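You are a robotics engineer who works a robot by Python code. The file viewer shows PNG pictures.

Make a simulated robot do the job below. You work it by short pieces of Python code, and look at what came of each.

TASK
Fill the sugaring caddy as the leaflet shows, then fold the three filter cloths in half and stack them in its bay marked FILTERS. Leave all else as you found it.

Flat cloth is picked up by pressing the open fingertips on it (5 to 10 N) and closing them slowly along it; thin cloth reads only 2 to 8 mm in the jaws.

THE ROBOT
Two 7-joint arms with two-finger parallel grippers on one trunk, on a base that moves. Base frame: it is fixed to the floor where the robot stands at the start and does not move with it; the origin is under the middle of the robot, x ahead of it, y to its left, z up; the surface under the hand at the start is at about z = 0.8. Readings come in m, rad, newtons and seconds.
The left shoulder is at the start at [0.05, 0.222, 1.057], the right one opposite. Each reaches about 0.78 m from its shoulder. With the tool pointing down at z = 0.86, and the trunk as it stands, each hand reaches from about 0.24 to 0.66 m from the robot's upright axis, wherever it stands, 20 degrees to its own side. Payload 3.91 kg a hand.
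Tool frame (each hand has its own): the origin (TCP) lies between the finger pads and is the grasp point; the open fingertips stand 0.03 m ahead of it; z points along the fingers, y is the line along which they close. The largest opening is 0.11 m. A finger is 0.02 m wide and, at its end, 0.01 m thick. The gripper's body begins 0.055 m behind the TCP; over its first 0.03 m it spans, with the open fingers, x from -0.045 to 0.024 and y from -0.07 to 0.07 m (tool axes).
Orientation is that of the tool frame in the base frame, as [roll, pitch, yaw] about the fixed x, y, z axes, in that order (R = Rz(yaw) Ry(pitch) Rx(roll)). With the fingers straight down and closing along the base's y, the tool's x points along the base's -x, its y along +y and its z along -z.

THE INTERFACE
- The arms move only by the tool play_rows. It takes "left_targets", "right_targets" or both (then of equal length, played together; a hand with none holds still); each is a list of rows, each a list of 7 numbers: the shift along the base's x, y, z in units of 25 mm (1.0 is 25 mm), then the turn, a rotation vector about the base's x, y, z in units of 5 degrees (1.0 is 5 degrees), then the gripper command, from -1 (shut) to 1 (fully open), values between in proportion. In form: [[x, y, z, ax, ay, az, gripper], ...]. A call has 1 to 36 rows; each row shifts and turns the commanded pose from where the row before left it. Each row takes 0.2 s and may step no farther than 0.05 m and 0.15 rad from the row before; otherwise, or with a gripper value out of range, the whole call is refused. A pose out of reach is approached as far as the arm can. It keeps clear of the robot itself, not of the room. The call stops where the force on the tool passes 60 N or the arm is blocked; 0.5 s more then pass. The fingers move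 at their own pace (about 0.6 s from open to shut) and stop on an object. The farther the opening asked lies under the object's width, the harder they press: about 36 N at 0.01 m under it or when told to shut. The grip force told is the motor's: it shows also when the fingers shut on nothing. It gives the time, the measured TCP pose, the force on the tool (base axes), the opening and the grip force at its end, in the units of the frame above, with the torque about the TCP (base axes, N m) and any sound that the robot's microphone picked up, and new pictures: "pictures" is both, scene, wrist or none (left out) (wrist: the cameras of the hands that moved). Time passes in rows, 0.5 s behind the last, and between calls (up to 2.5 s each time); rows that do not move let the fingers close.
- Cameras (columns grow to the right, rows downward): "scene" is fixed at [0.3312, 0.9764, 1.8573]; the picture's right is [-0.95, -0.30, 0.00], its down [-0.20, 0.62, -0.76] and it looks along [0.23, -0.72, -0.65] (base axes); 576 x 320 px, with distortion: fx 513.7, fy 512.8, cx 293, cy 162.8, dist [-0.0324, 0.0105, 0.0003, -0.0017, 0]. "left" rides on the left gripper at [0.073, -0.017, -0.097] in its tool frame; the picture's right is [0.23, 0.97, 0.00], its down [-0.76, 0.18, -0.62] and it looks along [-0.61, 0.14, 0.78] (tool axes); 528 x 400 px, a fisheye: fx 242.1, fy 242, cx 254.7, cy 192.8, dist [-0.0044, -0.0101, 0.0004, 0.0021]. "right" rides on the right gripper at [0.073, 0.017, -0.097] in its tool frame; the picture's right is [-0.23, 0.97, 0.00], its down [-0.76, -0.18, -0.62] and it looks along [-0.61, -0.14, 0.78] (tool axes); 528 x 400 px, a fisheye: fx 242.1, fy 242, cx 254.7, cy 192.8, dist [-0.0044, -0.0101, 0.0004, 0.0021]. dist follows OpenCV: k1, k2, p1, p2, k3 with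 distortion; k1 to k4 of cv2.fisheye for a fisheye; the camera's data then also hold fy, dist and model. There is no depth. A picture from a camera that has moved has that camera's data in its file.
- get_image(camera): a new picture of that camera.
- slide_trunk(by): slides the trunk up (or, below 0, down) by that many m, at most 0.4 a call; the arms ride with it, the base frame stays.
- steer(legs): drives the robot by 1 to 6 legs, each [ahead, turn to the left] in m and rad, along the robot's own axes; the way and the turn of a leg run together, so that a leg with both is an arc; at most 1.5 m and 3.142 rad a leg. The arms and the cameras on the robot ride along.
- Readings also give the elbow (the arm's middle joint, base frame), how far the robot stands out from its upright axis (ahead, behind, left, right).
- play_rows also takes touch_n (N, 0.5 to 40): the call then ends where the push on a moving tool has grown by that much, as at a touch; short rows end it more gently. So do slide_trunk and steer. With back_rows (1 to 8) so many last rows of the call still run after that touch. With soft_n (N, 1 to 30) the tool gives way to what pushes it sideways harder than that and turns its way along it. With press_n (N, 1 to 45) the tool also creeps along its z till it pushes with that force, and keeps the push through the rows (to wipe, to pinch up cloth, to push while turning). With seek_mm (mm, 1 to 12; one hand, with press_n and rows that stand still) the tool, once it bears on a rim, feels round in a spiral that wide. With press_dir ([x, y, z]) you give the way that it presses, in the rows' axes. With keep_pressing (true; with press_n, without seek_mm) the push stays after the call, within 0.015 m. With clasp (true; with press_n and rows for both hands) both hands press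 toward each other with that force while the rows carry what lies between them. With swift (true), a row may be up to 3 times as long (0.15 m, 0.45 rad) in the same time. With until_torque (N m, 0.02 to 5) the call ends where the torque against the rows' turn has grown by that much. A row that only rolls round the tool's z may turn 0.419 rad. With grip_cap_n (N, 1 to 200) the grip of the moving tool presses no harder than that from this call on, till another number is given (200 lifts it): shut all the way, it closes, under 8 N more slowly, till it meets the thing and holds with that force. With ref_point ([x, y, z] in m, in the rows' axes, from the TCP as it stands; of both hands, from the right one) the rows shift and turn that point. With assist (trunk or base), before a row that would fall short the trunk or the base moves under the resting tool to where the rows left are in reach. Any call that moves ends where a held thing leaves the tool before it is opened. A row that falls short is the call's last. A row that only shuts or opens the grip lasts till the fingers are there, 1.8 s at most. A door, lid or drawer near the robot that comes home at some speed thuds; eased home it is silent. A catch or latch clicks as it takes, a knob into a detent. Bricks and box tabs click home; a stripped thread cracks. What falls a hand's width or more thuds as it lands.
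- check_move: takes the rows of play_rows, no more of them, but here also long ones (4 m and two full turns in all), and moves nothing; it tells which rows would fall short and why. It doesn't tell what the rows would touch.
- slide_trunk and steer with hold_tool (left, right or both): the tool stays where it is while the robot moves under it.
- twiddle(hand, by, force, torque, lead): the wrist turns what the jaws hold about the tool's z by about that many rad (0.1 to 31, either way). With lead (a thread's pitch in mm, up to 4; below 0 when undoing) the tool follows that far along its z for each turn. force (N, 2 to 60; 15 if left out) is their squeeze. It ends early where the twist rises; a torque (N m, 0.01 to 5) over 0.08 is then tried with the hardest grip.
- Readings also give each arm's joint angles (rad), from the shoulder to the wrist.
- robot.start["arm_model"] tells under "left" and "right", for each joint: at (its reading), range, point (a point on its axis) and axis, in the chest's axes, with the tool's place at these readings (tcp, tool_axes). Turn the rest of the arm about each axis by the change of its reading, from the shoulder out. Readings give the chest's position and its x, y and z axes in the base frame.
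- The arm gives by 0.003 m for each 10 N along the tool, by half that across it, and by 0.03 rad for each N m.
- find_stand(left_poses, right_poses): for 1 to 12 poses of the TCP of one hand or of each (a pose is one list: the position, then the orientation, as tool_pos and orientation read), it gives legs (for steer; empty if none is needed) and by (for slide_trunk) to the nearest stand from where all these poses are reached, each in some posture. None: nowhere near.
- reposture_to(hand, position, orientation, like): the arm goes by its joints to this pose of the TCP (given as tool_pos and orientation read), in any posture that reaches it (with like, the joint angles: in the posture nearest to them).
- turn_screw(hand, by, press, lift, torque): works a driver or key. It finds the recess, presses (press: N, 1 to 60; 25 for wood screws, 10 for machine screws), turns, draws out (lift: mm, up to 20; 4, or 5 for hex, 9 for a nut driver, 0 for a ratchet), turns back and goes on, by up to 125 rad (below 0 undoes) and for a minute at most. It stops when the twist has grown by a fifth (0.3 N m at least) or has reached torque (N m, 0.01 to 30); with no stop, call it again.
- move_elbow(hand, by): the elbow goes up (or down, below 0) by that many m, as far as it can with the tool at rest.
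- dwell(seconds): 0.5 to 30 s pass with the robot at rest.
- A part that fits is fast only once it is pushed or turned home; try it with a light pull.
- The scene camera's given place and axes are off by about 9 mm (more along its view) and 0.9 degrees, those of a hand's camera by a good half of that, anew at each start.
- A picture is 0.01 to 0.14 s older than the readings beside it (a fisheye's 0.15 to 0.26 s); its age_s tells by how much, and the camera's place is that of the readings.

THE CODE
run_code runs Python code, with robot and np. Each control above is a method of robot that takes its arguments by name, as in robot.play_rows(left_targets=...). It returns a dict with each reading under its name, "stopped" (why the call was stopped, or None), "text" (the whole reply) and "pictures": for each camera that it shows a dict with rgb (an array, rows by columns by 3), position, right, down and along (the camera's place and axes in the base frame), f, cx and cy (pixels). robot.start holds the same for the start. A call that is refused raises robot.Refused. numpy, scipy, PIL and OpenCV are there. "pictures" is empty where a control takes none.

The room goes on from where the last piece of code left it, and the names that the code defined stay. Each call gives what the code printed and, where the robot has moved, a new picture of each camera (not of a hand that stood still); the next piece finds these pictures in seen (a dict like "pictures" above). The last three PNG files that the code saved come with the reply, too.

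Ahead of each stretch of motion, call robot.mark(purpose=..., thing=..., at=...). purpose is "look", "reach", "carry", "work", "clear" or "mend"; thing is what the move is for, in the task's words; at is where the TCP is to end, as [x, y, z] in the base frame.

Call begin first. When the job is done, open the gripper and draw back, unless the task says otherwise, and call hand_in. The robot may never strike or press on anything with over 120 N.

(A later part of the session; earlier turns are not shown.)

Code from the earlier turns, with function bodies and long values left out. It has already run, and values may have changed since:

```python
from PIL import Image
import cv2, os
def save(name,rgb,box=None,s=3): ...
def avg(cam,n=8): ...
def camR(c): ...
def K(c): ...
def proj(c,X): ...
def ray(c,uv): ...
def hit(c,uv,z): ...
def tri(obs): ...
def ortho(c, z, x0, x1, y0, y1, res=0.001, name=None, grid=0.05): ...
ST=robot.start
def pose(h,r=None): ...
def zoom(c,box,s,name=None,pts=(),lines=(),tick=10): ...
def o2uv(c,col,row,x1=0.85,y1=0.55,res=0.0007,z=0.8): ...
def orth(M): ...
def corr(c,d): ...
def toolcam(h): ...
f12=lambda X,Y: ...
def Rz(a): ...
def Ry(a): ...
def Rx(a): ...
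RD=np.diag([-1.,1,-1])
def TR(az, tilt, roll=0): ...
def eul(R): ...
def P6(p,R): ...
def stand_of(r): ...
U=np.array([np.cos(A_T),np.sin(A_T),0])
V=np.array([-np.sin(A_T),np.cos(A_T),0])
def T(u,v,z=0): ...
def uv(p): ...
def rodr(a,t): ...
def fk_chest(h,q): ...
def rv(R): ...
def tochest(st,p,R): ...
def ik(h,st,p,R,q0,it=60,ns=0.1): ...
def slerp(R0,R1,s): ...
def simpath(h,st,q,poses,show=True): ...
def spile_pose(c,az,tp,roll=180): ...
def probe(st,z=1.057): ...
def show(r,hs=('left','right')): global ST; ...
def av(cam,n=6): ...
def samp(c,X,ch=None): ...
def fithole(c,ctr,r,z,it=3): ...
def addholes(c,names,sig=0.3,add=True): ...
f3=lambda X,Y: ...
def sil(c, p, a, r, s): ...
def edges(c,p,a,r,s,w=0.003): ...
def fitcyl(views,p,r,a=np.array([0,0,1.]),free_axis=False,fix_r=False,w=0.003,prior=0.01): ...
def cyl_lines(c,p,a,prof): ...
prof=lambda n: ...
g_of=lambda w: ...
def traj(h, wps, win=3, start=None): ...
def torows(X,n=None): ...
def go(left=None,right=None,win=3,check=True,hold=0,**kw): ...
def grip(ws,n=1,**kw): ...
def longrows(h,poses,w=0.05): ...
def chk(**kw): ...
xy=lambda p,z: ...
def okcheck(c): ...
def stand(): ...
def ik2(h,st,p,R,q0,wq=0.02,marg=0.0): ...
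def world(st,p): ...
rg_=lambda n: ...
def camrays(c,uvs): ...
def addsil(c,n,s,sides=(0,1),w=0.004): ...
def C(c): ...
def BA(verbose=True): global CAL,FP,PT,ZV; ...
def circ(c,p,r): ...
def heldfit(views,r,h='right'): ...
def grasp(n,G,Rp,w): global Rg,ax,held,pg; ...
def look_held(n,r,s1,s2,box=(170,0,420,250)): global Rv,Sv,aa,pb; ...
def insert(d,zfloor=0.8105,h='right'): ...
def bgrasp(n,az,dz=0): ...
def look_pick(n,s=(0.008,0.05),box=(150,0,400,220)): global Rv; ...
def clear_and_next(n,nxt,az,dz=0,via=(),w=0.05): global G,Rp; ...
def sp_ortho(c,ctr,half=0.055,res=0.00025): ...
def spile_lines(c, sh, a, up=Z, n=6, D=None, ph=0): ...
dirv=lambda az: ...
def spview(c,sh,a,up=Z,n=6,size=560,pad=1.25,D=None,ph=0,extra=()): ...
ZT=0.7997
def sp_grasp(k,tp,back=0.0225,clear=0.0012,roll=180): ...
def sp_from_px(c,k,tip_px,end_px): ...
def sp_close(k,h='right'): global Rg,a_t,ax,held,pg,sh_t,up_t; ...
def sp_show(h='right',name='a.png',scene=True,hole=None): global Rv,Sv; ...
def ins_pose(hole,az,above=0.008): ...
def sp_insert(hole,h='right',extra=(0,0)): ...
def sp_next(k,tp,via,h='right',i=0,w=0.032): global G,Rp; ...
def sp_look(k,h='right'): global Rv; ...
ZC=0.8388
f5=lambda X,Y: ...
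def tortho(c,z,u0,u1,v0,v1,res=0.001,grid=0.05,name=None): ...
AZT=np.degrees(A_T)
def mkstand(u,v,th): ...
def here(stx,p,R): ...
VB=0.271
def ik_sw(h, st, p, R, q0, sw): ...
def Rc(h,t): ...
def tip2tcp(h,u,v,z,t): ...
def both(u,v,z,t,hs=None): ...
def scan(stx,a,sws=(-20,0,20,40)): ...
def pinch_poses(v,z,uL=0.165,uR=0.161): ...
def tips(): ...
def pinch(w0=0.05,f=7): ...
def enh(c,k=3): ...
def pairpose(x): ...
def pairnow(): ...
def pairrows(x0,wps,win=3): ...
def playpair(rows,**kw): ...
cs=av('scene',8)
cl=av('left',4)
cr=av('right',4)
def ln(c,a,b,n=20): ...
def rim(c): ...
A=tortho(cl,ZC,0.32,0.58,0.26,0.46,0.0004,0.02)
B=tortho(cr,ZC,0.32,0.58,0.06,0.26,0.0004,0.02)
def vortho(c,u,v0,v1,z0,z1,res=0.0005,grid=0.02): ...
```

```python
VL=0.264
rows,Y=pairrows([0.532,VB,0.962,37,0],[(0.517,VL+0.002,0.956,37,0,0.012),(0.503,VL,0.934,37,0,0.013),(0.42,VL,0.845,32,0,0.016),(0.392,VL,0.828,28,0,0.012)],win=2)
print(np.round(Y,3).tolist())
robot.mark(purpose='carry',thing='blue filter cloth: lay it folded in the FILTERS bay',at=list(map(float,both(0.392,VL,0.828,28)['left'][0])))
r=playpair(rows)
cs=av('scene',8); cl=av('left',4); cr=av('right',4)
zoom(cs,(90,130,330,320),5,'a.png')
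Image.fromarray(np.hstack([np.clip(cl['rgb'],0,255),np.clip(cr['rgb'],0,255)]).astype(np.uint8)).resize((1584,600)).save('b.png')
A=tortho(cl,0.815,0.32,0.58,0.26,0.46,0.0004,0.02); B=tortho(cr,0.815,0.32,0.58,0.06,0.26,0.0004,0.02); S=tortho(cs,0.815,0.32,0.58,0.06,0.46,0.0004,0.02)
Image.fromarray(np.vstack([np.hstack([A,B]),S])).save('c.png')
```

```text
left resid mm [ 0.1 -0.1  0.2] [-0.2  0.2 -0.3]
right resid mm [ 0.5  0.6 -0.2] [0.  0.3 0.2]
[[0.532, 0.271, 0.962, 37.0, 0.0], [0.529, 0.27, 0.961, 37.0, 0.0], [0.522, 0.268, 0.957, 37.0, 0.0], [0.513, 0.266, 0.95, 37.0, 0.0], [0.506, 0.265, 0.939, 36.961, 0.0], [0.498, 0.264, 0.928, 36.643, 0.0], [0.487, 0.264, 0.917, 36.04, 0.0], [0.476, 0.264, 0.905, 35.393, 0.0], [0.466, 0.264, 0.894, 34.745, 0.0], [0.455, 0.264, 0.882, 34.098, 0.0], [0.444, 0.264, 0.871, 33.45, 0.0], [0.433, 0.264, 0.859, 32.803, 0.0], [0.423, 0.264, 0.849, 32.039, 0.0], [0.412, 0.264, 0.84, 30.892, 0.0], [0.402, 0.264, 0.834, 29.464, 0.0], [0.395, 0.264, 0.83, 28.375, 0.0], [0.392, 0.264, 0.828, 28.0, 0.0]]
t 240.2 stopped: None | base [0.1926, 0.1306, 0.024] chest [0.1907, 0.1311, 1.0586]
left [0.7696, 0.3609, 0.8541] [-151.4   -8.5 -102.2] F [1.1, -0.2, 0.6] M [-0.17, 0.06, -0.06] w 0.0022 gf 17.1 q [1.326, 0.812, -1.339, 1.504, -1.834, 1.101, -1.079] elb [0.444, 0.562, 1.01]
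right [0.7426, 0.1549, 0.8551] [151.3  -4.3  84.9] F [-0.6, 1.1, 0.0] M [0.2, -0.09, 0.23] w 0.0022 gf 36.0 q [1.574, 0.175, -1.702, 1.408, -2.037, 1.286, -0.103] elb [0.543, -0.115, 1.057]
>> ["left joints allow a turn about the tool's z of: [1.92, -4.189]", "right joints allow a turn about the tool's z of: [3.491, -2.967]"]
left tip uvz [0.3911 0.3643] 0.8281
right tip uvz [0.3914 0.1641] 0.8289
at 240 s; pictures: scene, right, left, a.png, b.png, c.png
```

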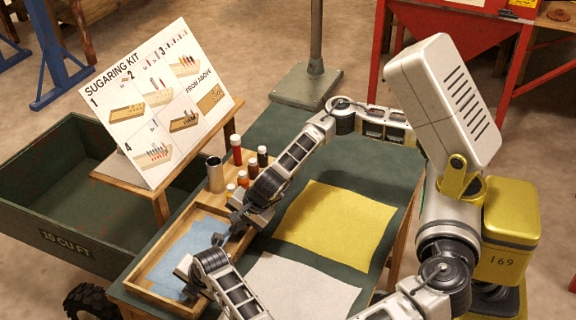

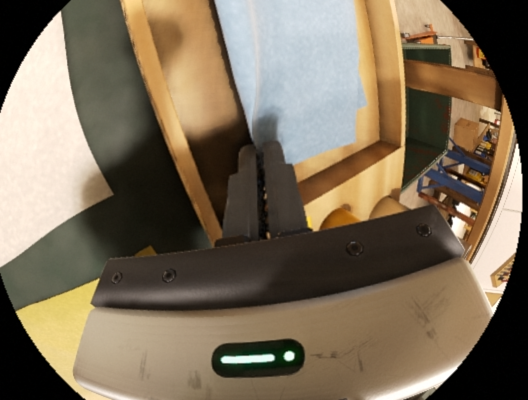

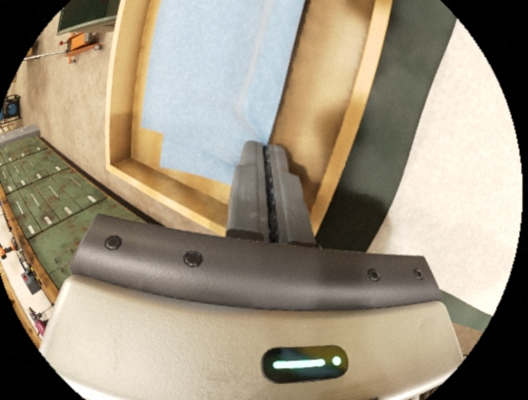

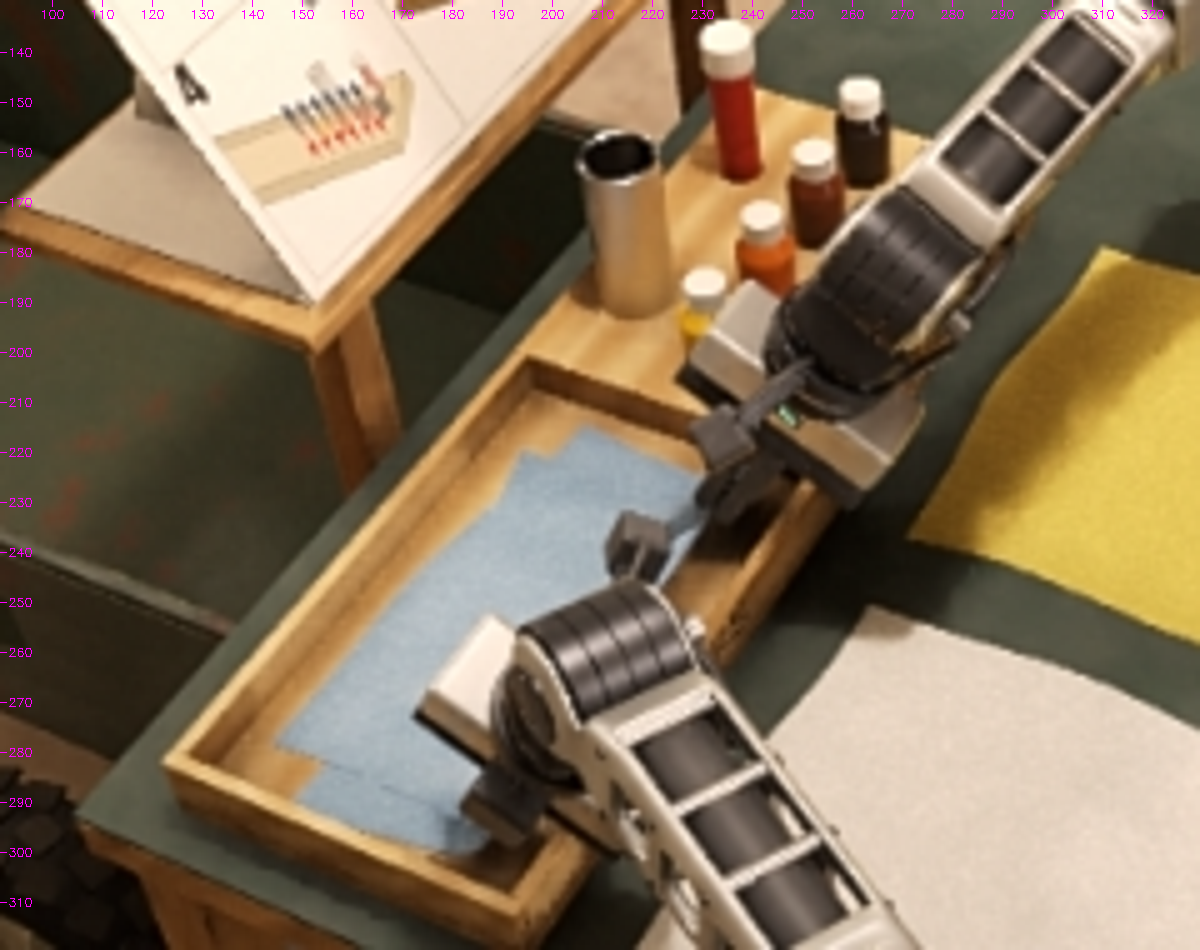

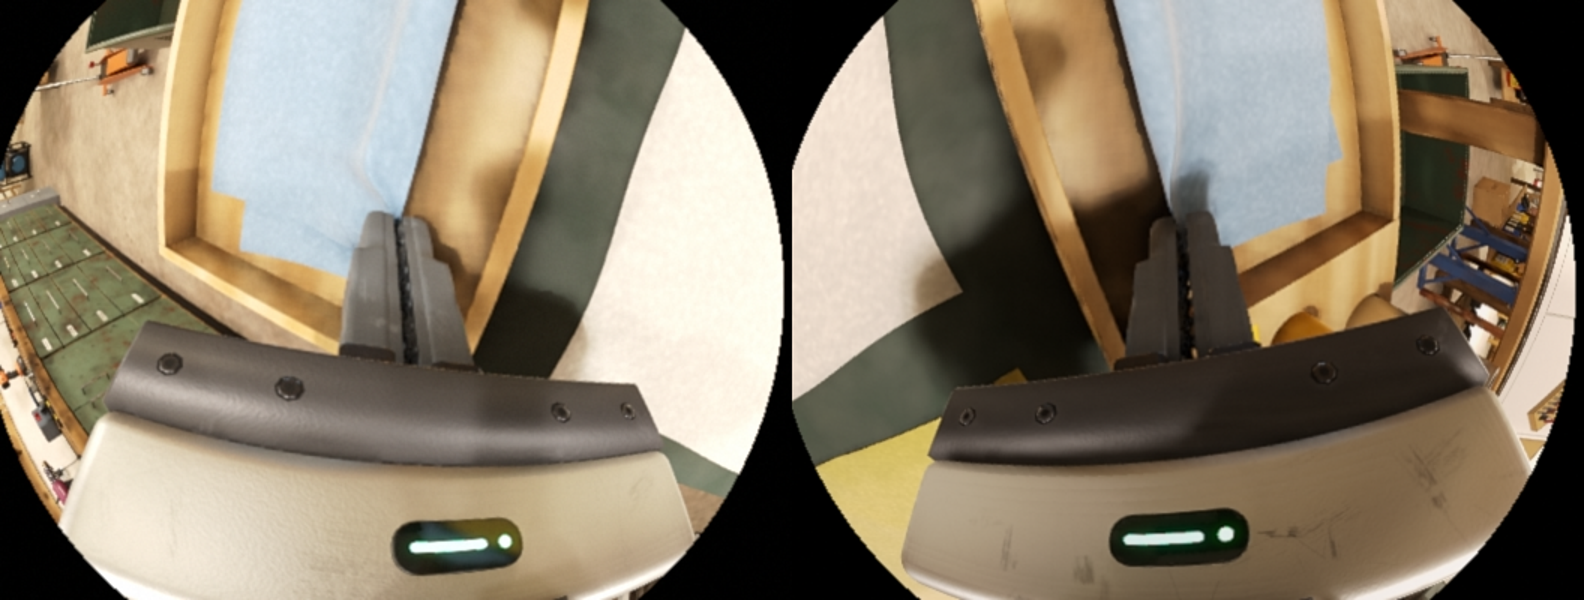

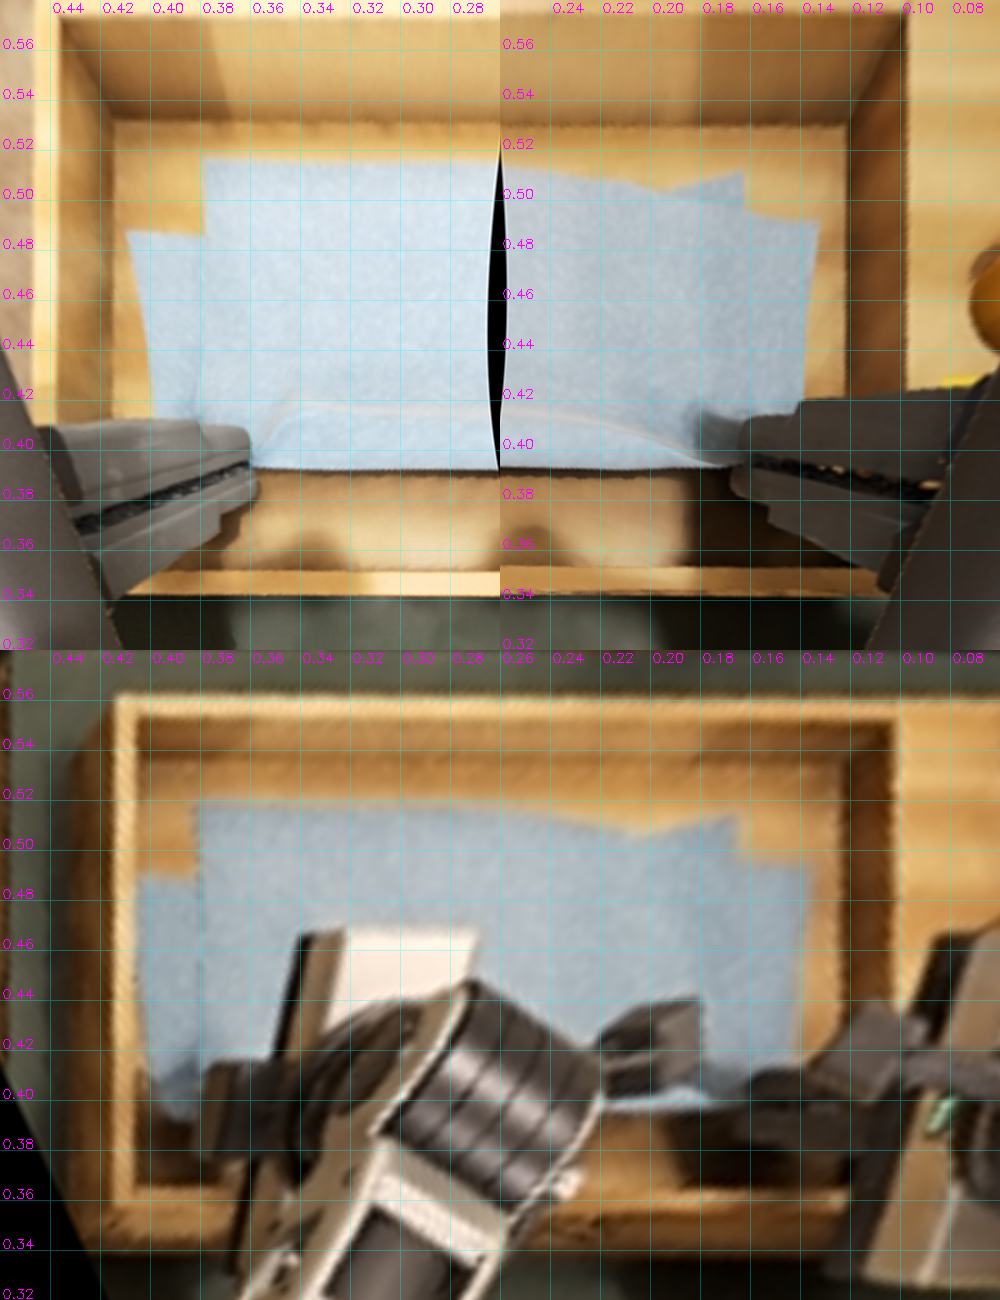

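```python
print(ST['text'][-900:])
def tipR(u,v,z,R): return T(u,v,z)-0.03*R[:,2],R
def Rv(t,yaw=0): return Rz(AZT+yaw)@Ry(-t)@RD
for t in (0,10,15,20,25):
    c=chk(left=[tipR(0.42,0.36,0.90,Rv(20,-45)),tipR(0.49,0.35,0.87,Rv(t)),tipR(0.505,0.35,0.812,Rv(t))]); print(t,c if isinstance(c,str) else (c or {}).get('text'))
c=chk(right=[tip2tcp('right',0.40,0.16,0.90,15),tip2tcp('right',0.46,0.144,0.88,0),tip2tcp('right',0.46,0.144,0.812,0)]); print(c if isinstance(c,str) else (c or {}).get('text'))
```

```text
t_force: [1.1, -0.2, 0.6]
left_moment: [-0.17, 0.06, -0.06]
left_grip_width: 0.0022
left_grip_force: 17.1
left_joint angles: [1.326, 0.812, -1.339, 1.504, -1.834, 1.101, -1.079]
left_elbow: [0.444, 0.562, 1.01]
right_tool_pos: [0.7426, 0.1549, 0.8551]
right_orientation: [2.641, -0.075, 1.482]
right_wrist_force: [-0.6, 1.1, 0.0]
right_moment: [0.2, -0.09, 0.23]
right_grip_width: 0.0022
right_grip_force: 36.0
right_joint angles: [1.574, 0.175, -1.702, 1.408, -2.037, 1.286, -0.103]
right_elbow: [0.543, -0.115, 1.057]
left joints allow a turn about the tool's z of: [1.92, -4.189]
right joints allow a turn about the tool's z of: [3.491, -2.967]
trunk travel left (down, up): [-0.301, 0.182]
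robot x, y, heading: [0.1926, 0.1306, 0.024]
stands out: [0.61, 0.29, 0.49, 0.32]
chest position: [0.1907, 0.1311, 1.0586]
chest axes: [[0.9997, 0.0237, 0.0001], [-0.0237, 0.9997, 0.0], [-0.0001, 0.0, 1.0]]
left hand would fall short: row 1, 2, 3 (row 1: joint 7 at its end (1 is at the shoulder); short by 0.022 m and 0.593 rad; no clear posture reaches the last pose from here; it does with the base 0.2 m ahead and 0.0 to the left; with assist the robot looks for a place from which the rows are in reach)
0 left hand would fall short: row 1, 2, 3 (row 1: joint 7 at its end (1 is at the shoulder); short by 0.022 m and 0.593 rad; no clear posture reaches the last pose from here; it does with the base 0.2 m ahead and 0.0 to the left; with assist the robot looks for a place from which the rows are in reach)
left hand would fall short: row 1, 2, 3 (row 1: joint 7 at its end (1 is at the shoulder); short by 0.022 m and 0.593 rad; no clear posture reaches the last pose from here; it does with the base 0.1 m ahead and 0.0 to the left; it does with the tool turned by [-0.07, -0.524, 0.0] rad about the base axes; with assist the robot looks for a place from which the rows are in reach)
10 left hand would fall short: row 1, 2, 3 (row 1: joint 7 at its end (1 is at the shoulder); short by 0.022 m and 0.593 rad; no clear posture reaches the last pose from here; it does with the base 0.1 m ahead and 0.0 to the left; it does with the tool turned by [-0.07, -0.524, 0.0] rad about the base axes; with assist the robot looks for a place from which the rows are in reach)
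left hand would fall short: row 1, 2, 3 (row 1: joint 7 at its end (1 is at the shoulder); short by 0.022 m and 0.593 rad; no clear posture reaches the last pose from here; it does with the base 0.1 m ahead and 0.0 to the left; it does with the tool turned by [-0.07, -0.524, 0.0] rad about the base axes; with assist the robot looks for a place from which the rows are in reach)
15 left hand would fall short: row 1, 2, 3 (row 1: joint 7 at its end (1 is at the shoulder); short by 0.022 m and 0.593 rad; no clear posture reaches the last pose from here; it does with the base 0.1 m ahead and 0.0 to the left; it does with the tool turned by [-0.07, -0.524, 0.0] rad about the base axes; with assist the robot looks for a place from which the rows are in reach)
left hand would fall short: row 1, 2, 3 (row 1: joint 7 at its end (1 is at the shoulder); short by 0.022 m and 0.593 rad; another posture of the arm reaches the last pose; with assist the robot looks for a place from which the rows are in reach)
20 left hand would fall short: row 1, 2, 3 (row 1: joint 7 at its end (1 is at the shoulder); short by 0.022 m and 0.593 rad; another posture of the arm reaches the last pose; with assist the robot looks for a place from which the rows are in reach)
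left hand would fall short: row 1, 2 (row 1: joint 7 at its end (1 is at the shoulder); short by 0.022 m and 0.593 rad; another posture of the arm reaches the last pose; with assist the robot looks for a place from which the rows are in reach)
25 left hand would fall short: row 1, 2 (row 1: joint 7 at its end (1 is at the shoulder); short by 0.022 m and 0.593 rad; another posture of the arm reaches the last pose; with assist the robot looks for a place from which the rows are in reach)
right hand would fall short: row 2, 3 (row 2: the arm is stretched; short by 0.018 m and 0.07 rad; no clear posture reaches the last pose from here; it does with the base 0.1 m ahead and 0.0 to the left; it does with the tool turned by [0.314, -0.419, -0.035] rad about the base axes; with assist the robot looks for a place from which the rows are in reach)
right hand would fall short: row 2, 3 (row 2: the arm is stretched; short by 0.018 m and 0.07 rad; no clear posture reaches the last pose from here; it does with the base 0.1 m ahead and 0.0 to the left; it does with the tool turned by [0.314, -0.419, -0.035] rad about the base axes; with assist the robot looks for a place from which the rows are in reach)
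at 240 s; pictures: scene
```

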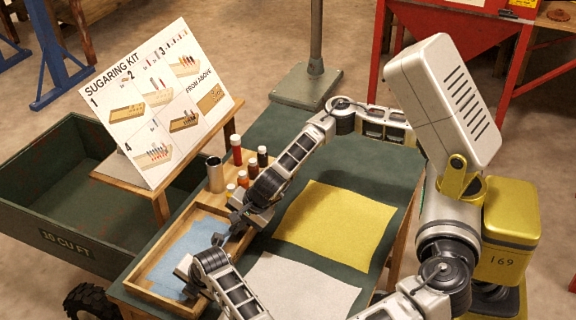

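```python
def back(h,d): p,R=pose(h); return p-d*R[:,2],R
Lh=tip2tcp('left',0.505,0.362,0.852,28); Rh=tip2tcp('right',0.425,0.168,0.885,25)
robot.mark(purpose='clear',thing='blue filter cloth',at=list(map(float,back('left',0.03)[0])))
grip({'left':0.02,'right':0.02},n=2)
robot.mark(purpose='mend',thing='blue filter cloth: square its skewed top layer',at=list(map(float,Lh[0])))
r=go(left=[(*back('left',0.035),0.02,0.02),(*tip2tcp('left',0.43,0.363,0.875,28),0.012,0.03),(*Lh,0,0.03)],right=[(*back('right',0.035),0.02,0.02),(*Rh,0.02,0.02)],win=2)
tips()
def bay(z=0.815,name='c.png',n=6):
    global cs,cl,cr
    cs=av('scene',8); cl=av('left',n); cr=av('right',n)
    A=tortho(cl,z,0.32,0.58,0.26,0.46,0.0004,0.02); B=tortho(cr,z,0.32,0.58,0.06,0.26,0.0004,0.02); S=tortho(cs,z,0.32,0.58,0.06,0.46,0.0004,0.02)
    Image.fromarray(np.vstack([np.hstack([A,B]),S])).save(name)
bay()
```

```text
t 241.0 stopped: None | base [0.1926, 0.1306, 0.024] chest [0.1909, 0.1311, 1.0586]
left [0.7702, 0.3615, 0.854] [-151.4   -8.5 -101.9] F [0.6, 1.3, 0.2] M [-0.21, -0.09, -0.03] w 0.0202 gf 0.1 q [1.326, 0.812, -1.339, 1.503, -1.838, 1.101, -1.073] elb [0.444, 0.562, 1.01]
right [0.7429, 0.1541, 0.8548] [151.3  -4.3  84.9] F [-1.0, -0.7, -0.3] M [0.1, -0.08, 0.18] w 0.0203 gf 0.0 q [1.574, 0.176, -1.702, 1.408, -2.037, 1.286, -0.105] elb [0.543, -0.115, 1.057]
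>> ["left joints allow a turn about the tool's z of: [1.92, -4.189]", "right joints allow a turn about the tool's z of: [3.491, -2.967]"]
t 243.2 stopped: None | base [0.1925, 0.1306, 0.024] chest [0.1908, 0.1311, 1.0586]
left [0.8822, 0.3437, 0.8785] [-152.    -8.9 -102.3] F [0.0, 1.0, 1.1] M [-0.28, 0.05, 0.16] w 0.0 gf 27.9 q [1.454, 0.353, -1.283, 0.67, -1.71, 1.138, -1.501] elb [0.518, 0.446, 1.031]
right [0.7776, 0.1544, 0.9119] [155.1  -4.6  84.6] F [-2.1, 0.0, -1.5] M [-0.18, -0.28, -0.04] w 0.0203 gf 0.1 q [1.648, 0.113, -1.606, 1.171, -1.869, 1.344, -0.335] elb [0.543, -0.096, 1.081]
>> ["left joints allow a turn about the tool's z of: [1.396, -4.538]", "right joints allow a turn about the tool's z of: [3.665, -2.618]"]
  n 9 left err mm [-0.1 -0.3  0.4] deg [ 0.02  0.37 -0.21]
  n 9 right err mm [-0.5  0.3 -0.2] deg [ 0.07  0.18 -0.03]
left tip uvz [0.5047 0.3616] 0.8523
right tip uvz [0.4244 0.1682] 0.8848
at 243 s; pictures: scene, right, left, c.png
```

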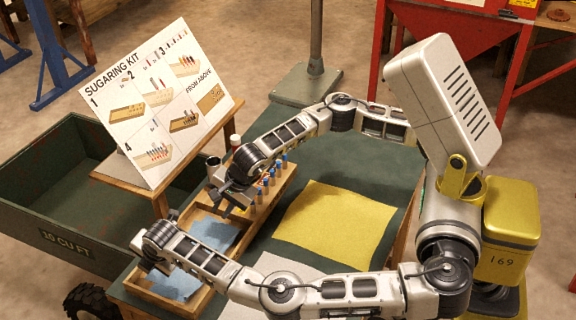

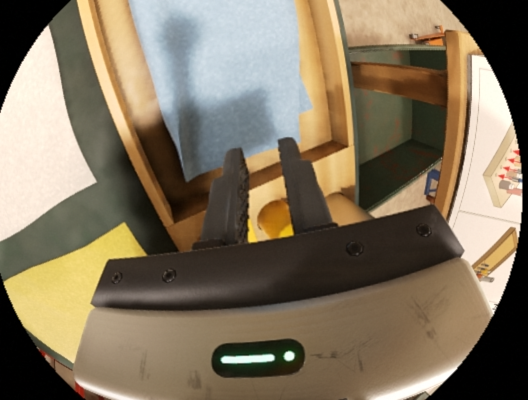

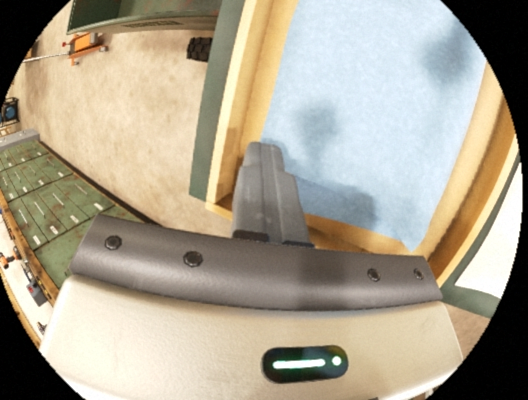

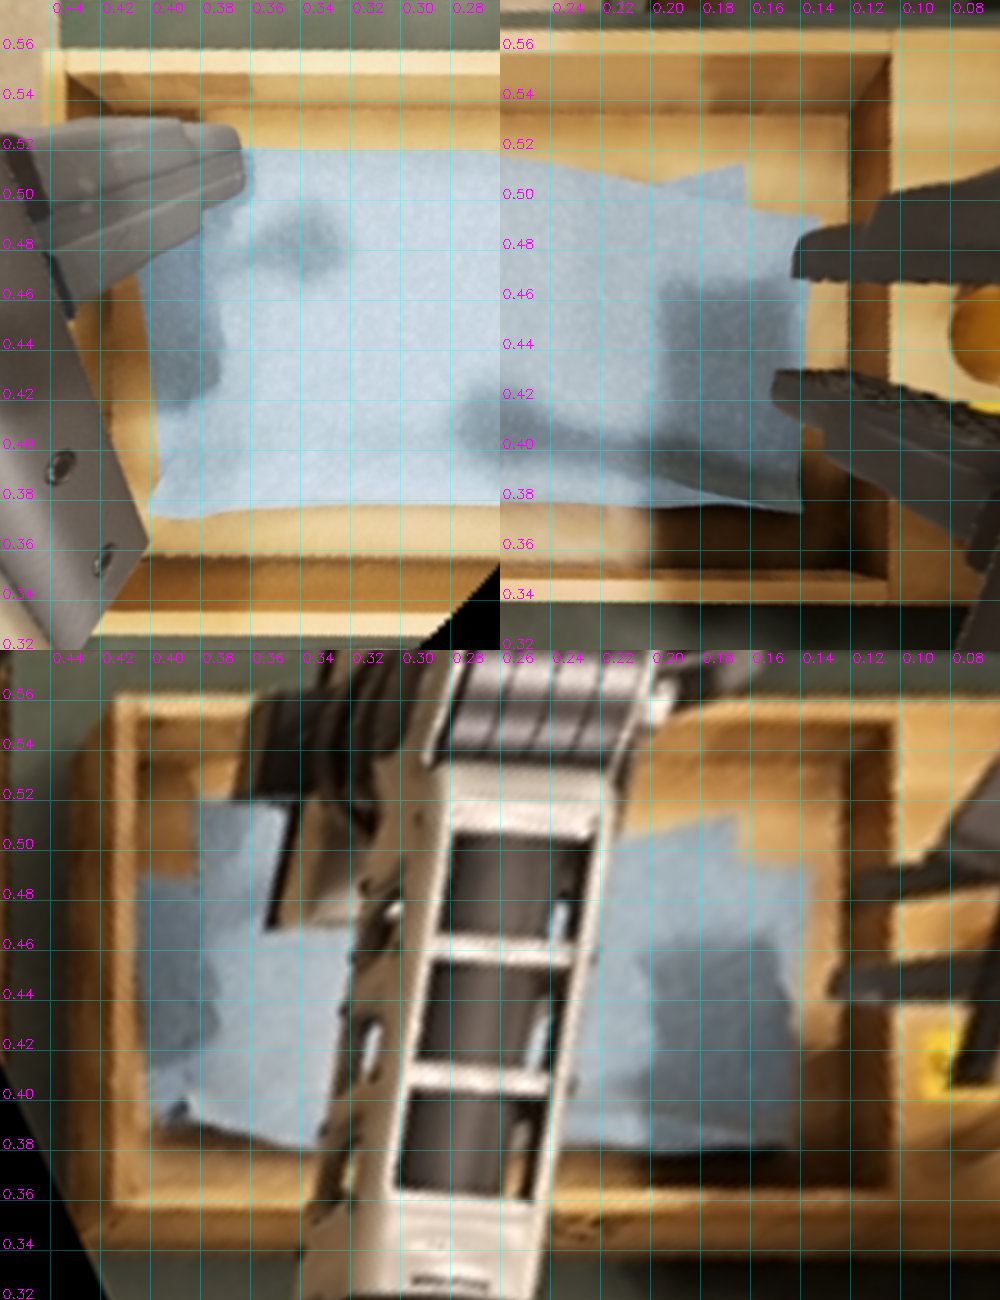

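```python
Pe=tip2tcp('left',0.499,0.386,0.82,28)
robot.mark(purpose='mend',thing='blue filter cloth: slide its top corner onto the bottom corner',at=list(map(float,Pe[0])))
r=go(left=[(*tip2tcp('left',0.518,0.357,0.825,28),0,0.014)],win=1.5)
d=(-0.018*U+0.028*V)/0.025
prof=np.array([0.5,1,1,1,1,1,1,0.5]); prof/=prof.sum()
rows=[[0.]*6+[-1.]]*4+[list(map(float,np.r_[d*k,0,0,0,-1])) for k in prof]
r=show(robot.play_rows(left_targets=rows,press_n=5,press_dir=[0,0,-1]),['left']); tips()
bay()
```

```text
t 244.3 stopped: None | base [0.1925, 0.1306, 0.024] chest [0.1909, 0.1311, 1.0586]
left [0.8944, 0.3379, 0.8508] [-151.5   -8.6 -102. ] F [-0.5, 0.5, 1.4] M [-0.1, -0.09, 0.18] w 0.0 gf 28.2 q [1.428, 0.257, -1.279, 0.496, -1.703, 1.072, -1.587] elb [0.525, 0.418, 1.023]
>> ["left joints allow a turn about the tool's z of: [1.396, -4.538]"]
  n 4 left err mm [-0.2  0.5 -0.3] deg [ 0.19 -0.19  0.22]
t 247.1 stopped: None | base [0.1926, 0.1306, 0.024] chest [0.1906, 0.1307, 1.0586]
left [0.8813, 0.3657, 0.845] [-150.8   -8.8 -102.3] F [1.5, -2.2, 4.8] M [-0.11, -0.22, -0.05] w 0.0 gf 27.4 q [1.388, 0.394, -1.279, 0.675, -1.703, 1.063, -1.55] elb [0.512, 0.458, 1.013]
>> ["left joints allow a turn about the tool's z of: [1.396, -4.538]"]
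left tip uvz [0.5015 0.3833] 0.8191
right tip uvz [0.4244 0.1675] 0.8848
at 247 s; pictures: scene, left, c.png
```

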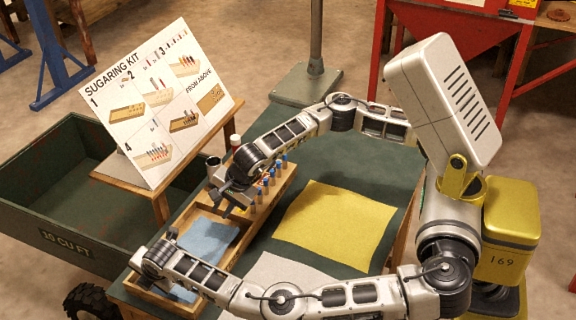

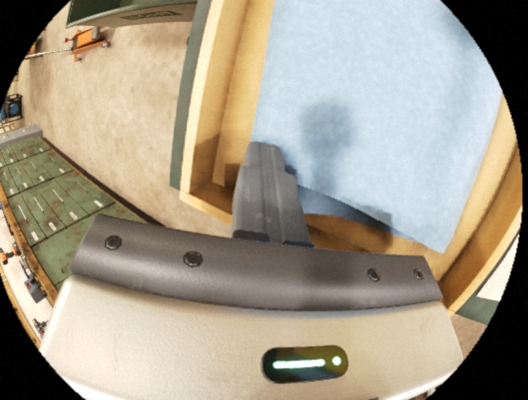

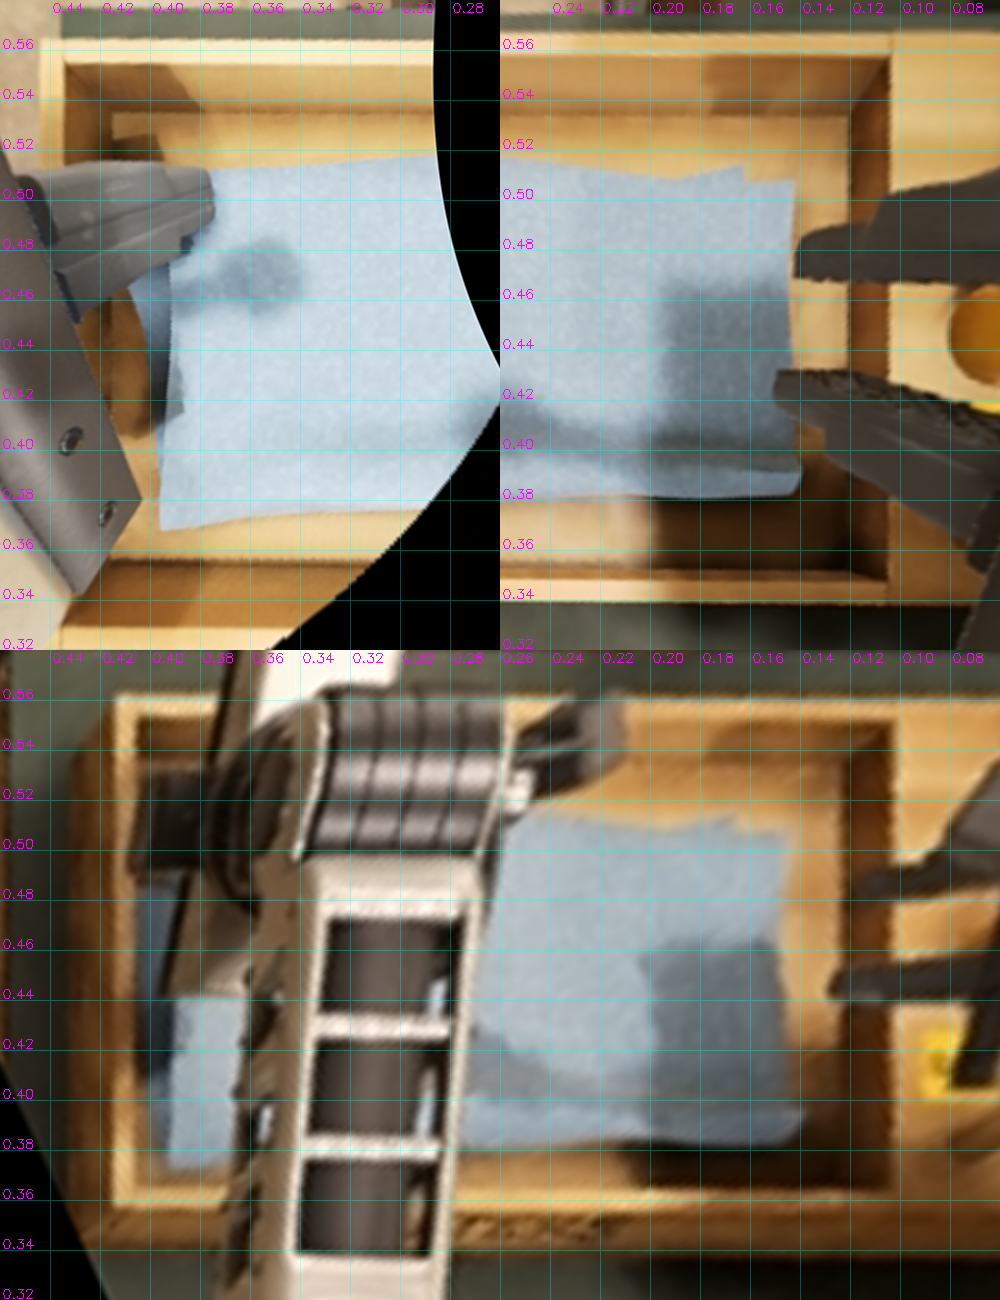

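```python
zoom(cl,(200,100,470,270),5,'a.png'); 
zoom(cs,(125,225,205,320),10,'b.png')
```

```text
at 247 s; pictures: a.png, b.png
```

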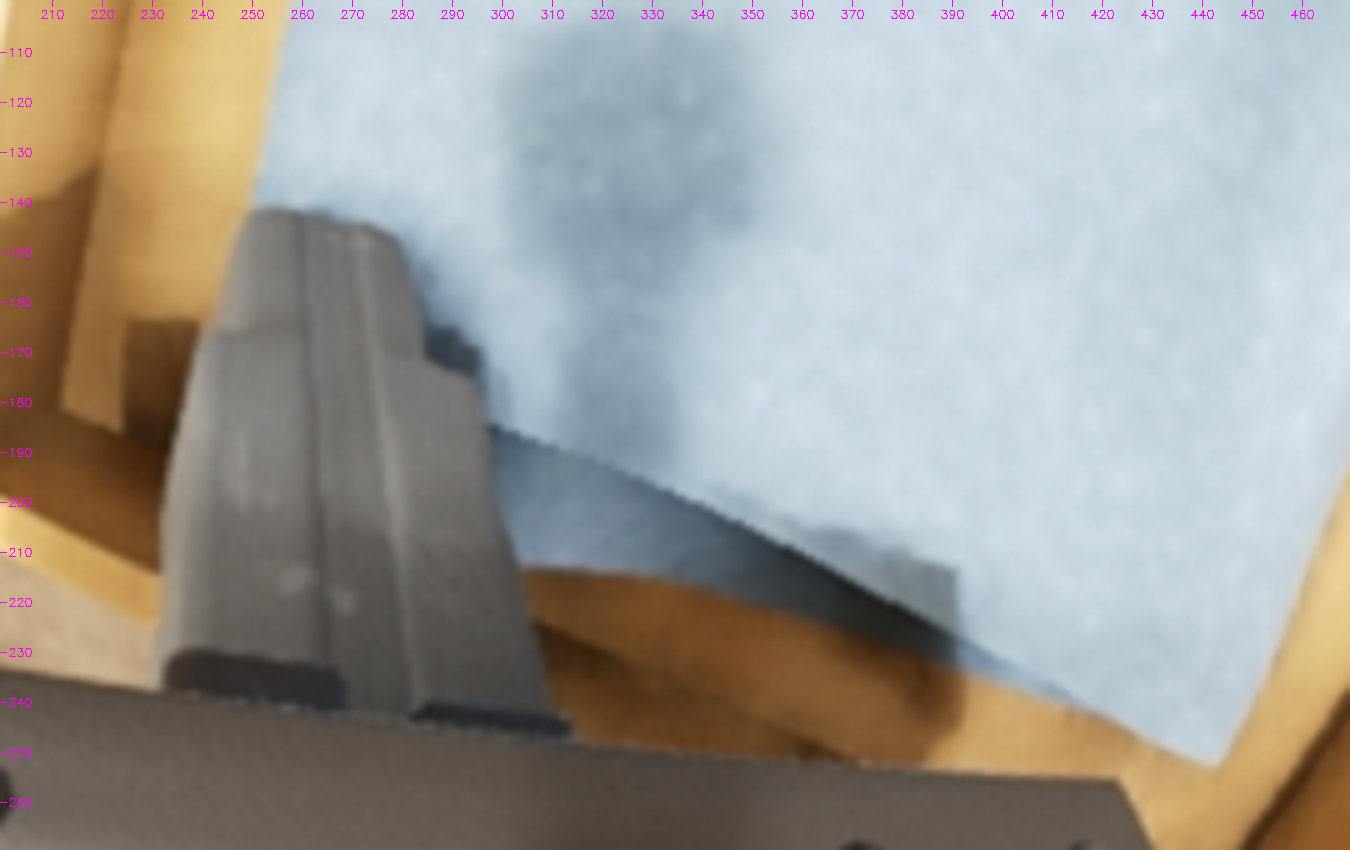

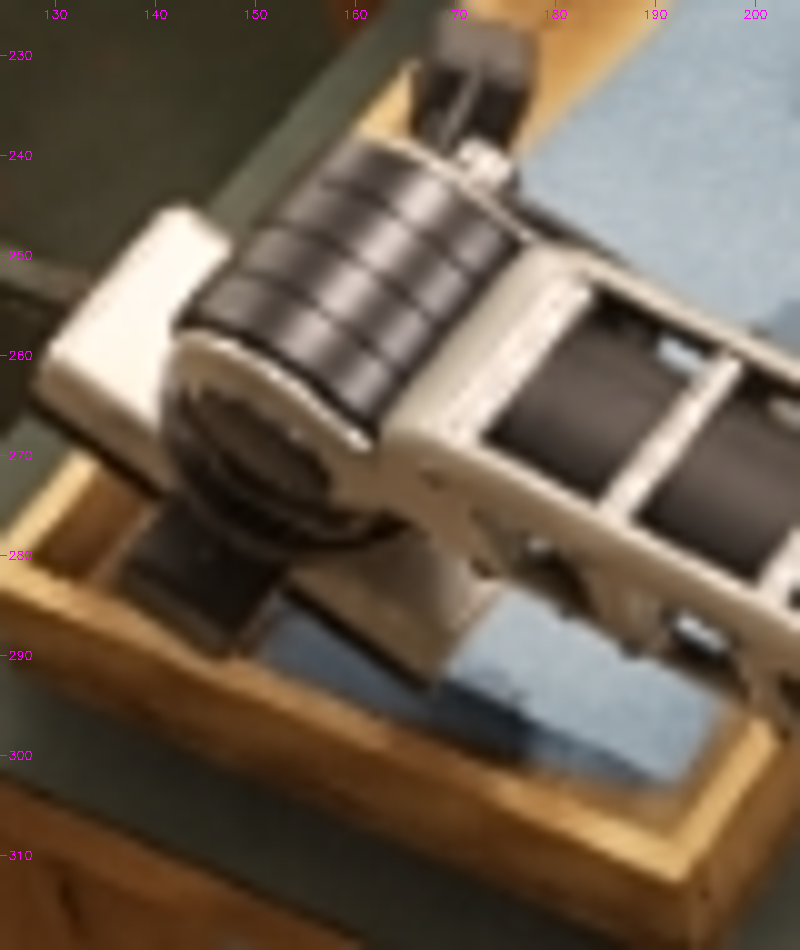

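```python
robot.mark(purpose='mend',thing='blue filter cloth: slide its top corner onto the bottom corner',at=list(map(float,tip2tcp('left',0.499,0.384,0.82,28)[0])))
r=go(left=[(*tip2tcp('left',0.503,0.381,0.833,28),0,0.014),(*tip2tcp('left',0.512,0.360,0.833,28),0,0.02),(*tip2tcp('left',0.513,0.357,0.822,28),0,0.012)],win=1.2)
d=(-0.014*U+0.027*V)/0.025
prof=np.array([0.5,1,1,1,1,1,1,0.5]); prof/=prof.sum()
rows=[[0.]*6+[-1.]]*4+[list(map(float,np.r_[d*k,0,0,0,-1])) for k in prof]
r=show(robot.play_rows(left_targets=rows,press_n=6,press_dir=[0,0,-1]),['left']); tips()
bay(); zoom(cl,(200,100,470,270),5,'a.png'); 
```

```text
t 248.4 stopped: None | base [0.1926, 0.1306, 0.024] chest [0.1907, 0.1311, 1.0586]
left [0.8887, 0.3401, 0.8456] [-152.    -8.9 -102. ] F [-0.1, 0.2, 2.6] M [0.08, -0.09, 0.08] w 0.0 gf 27.8 q [1.412, 0.291, -1.285, 0.557, -1.703, 1.075, -1.56] elb [0.522, 0.428, 1.018]
>> ["left joints allow a turn about the tool's z of: [1.396, -4.538]"]
  n 5 left err mm [-0.9  2.1 -2.5] deg [0.02 0.37 0.14]
t 251.1 stopped: None | base [0.1926, 0.1306, 0.024] chest [0.1905, 0.1307, 1.0586]
left [0.8798, 0.3653, 0.8452] [-151.5   -9.1 -102.3] F [0.7, -3.5, 4.4] M [-0.03, -0.49, 0.05] w 0.0 gf 28.1 q [1.391, 0.391, -1.279, 0.665, -1.695, 1.077, -1.559] elb [0.512, 0.457, 1.014]
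>> ["left joints allow a turn about the tool's z of: [1.396, -4.538]"]
left tip uvz [0.4998 0.3826] 0.8192
right tip uvz [0.4242 0.1675] 0.8849
at 251 s; pictures: scene, c.png, a.png
```

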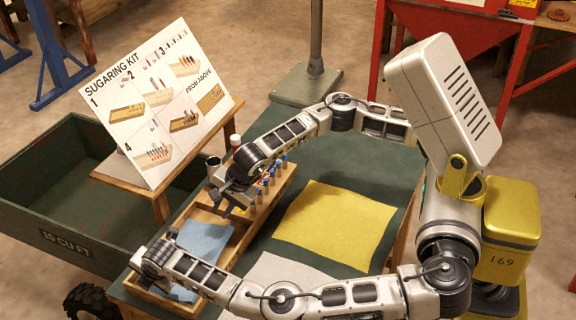

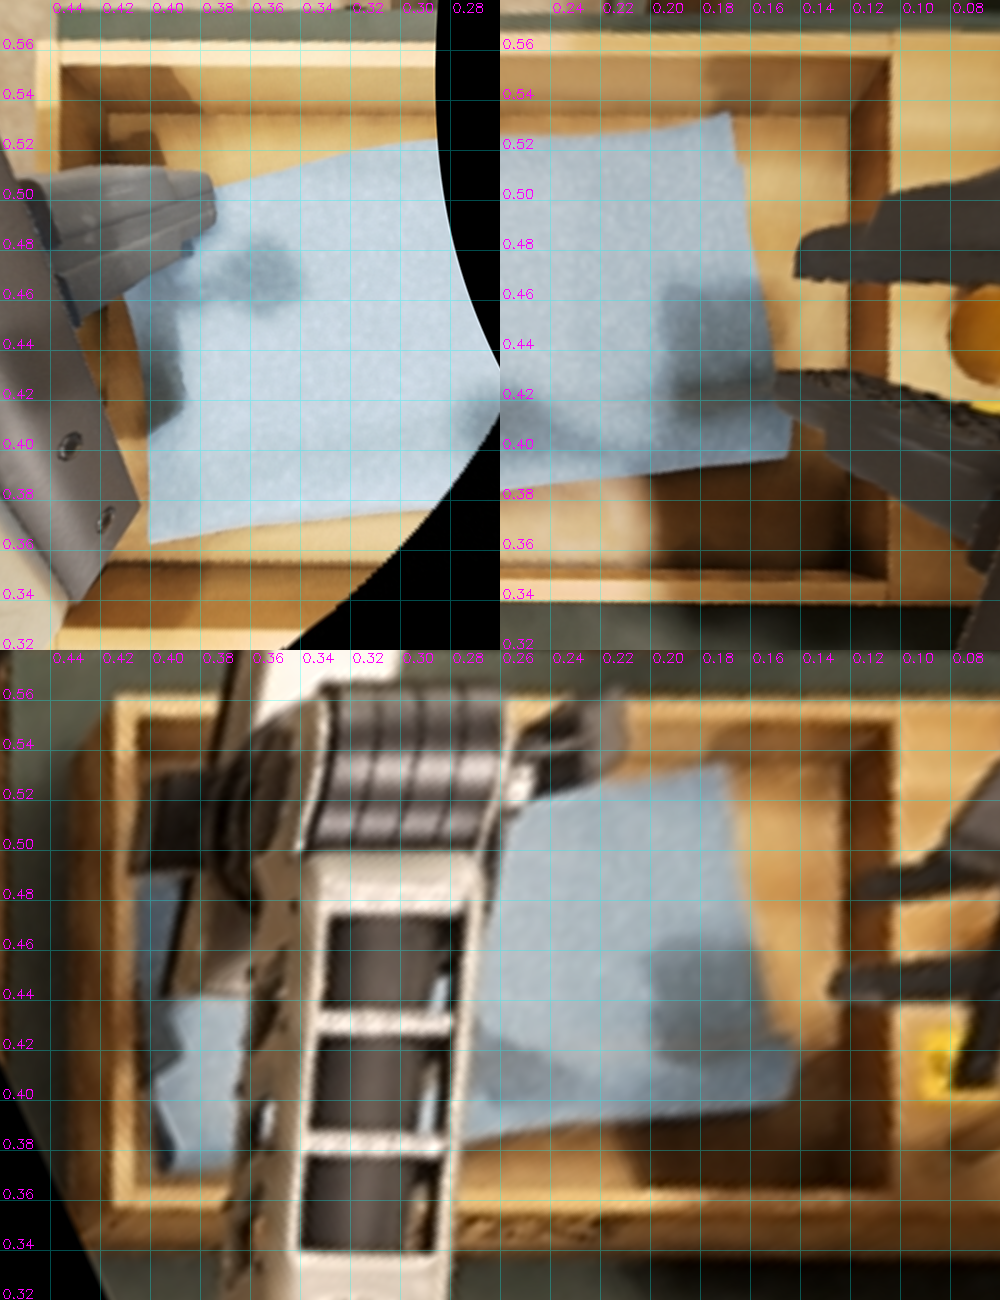

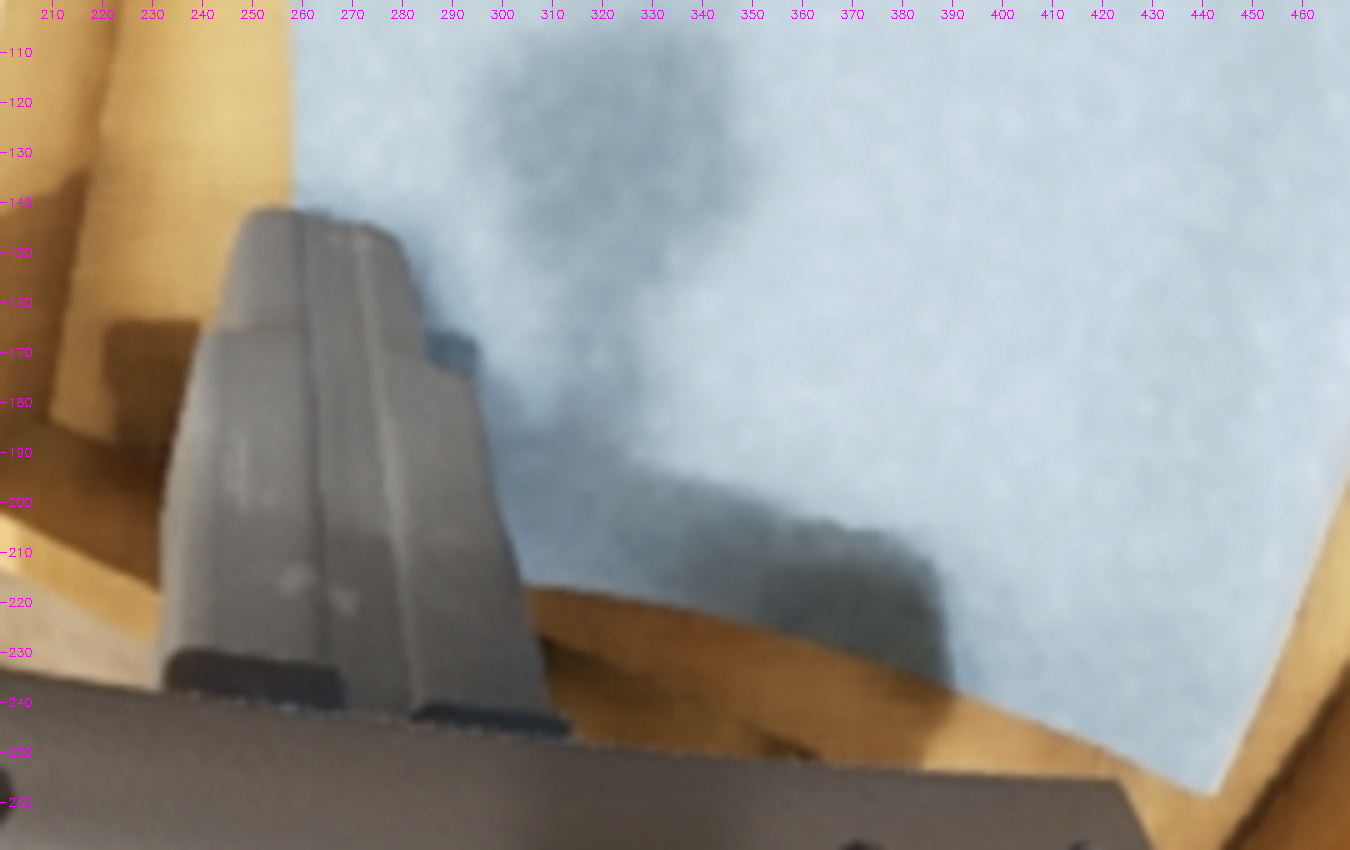

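```python
cs=av('scene',16)
tortho(cs,ZT+0.002,-0.01,0.35,-0.17,0.19,0.0004,0.02,name='a.png')
def edges(c,z,u0,u1,v0,v1,kind,res=0.0005):
    im=tortho(c,z,u0,u1,v0,v1,res,0).astype(np.float32); R_,G_,B_=im[...,0],im[...,1],im[...,2]
    if kind=='yellow': m=((R_+G_)/2-B_>45)&(G_>0.76*R_)&(G_<1.05*R_)
    else: m=(im.min(2)>110)&(im.max(2)-im.min(2)<50)
    n,lab,st,_=cv2.connectedComponentsWithStats(m.astype(np.uint8)); k=1+np.argmax(st[1:,4]); m=lab==k
    return m,(lambda i:u1-i*res),(lambda j:v1-j*res)
m,fu,fv=edges(cs,ZT+0.002,-0.01,0.33,-0.16,0.15,'yellow')
for v in (0.115,0.0965,0.05,0,-0.05,-0.1035,-0.12):
    j=int(round((0.15-v)/0.0005)); i=np.where(m[:,j])[0]; print('v',v,'far %.4f near %.4f mid %.4f'%(fu(i[0]),fu(i[-1]),(fu(i[0])+fu(i[-1]))/2))
for u in (0.29,0.23,0.165,0.1,0.04):
    i=int(round((0.33-u)/0.0005)); j=np.where(m[i])[0]; print('u',u,'left %.4f right %.4f mid %.4f'%(fv(j[0]),fv(j[-1]),(fv(j[0])+fv(j[-1]))/2))
```

```text
v 0.115 far 0.3030 near 0.0295 mid 0.1663
v 0.0965 far 0.3025 near 0.0320 mid 0.1673
v 0.05 far 0.2880 near 0.0330 mid 0.1605
v 0 far 0.2680 near 0.0295 mid 0.1488
v -0.05 far 0.2490 near 0.0290 mid 0.1390
v -0.1035 far 0.2975 near 0.0225 mid 0.1600
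v -0.12 far 0.2980 near 0.0240 mid 0.1610
u 0.29 left 0.1265 right -0.1305 mid -0.0020
u 0.23 left 0.1225 right -0.1300 mid -0.0038
u 0.165 left 0.1280 right -0.1325 mid -0.0023
u 0.1 left 0.1295 right -0.1240 mid 0.0027
u 0.04 left 0.1335 right -0.1220 mid 0.0057
at 251 s; pictures: a.png
```

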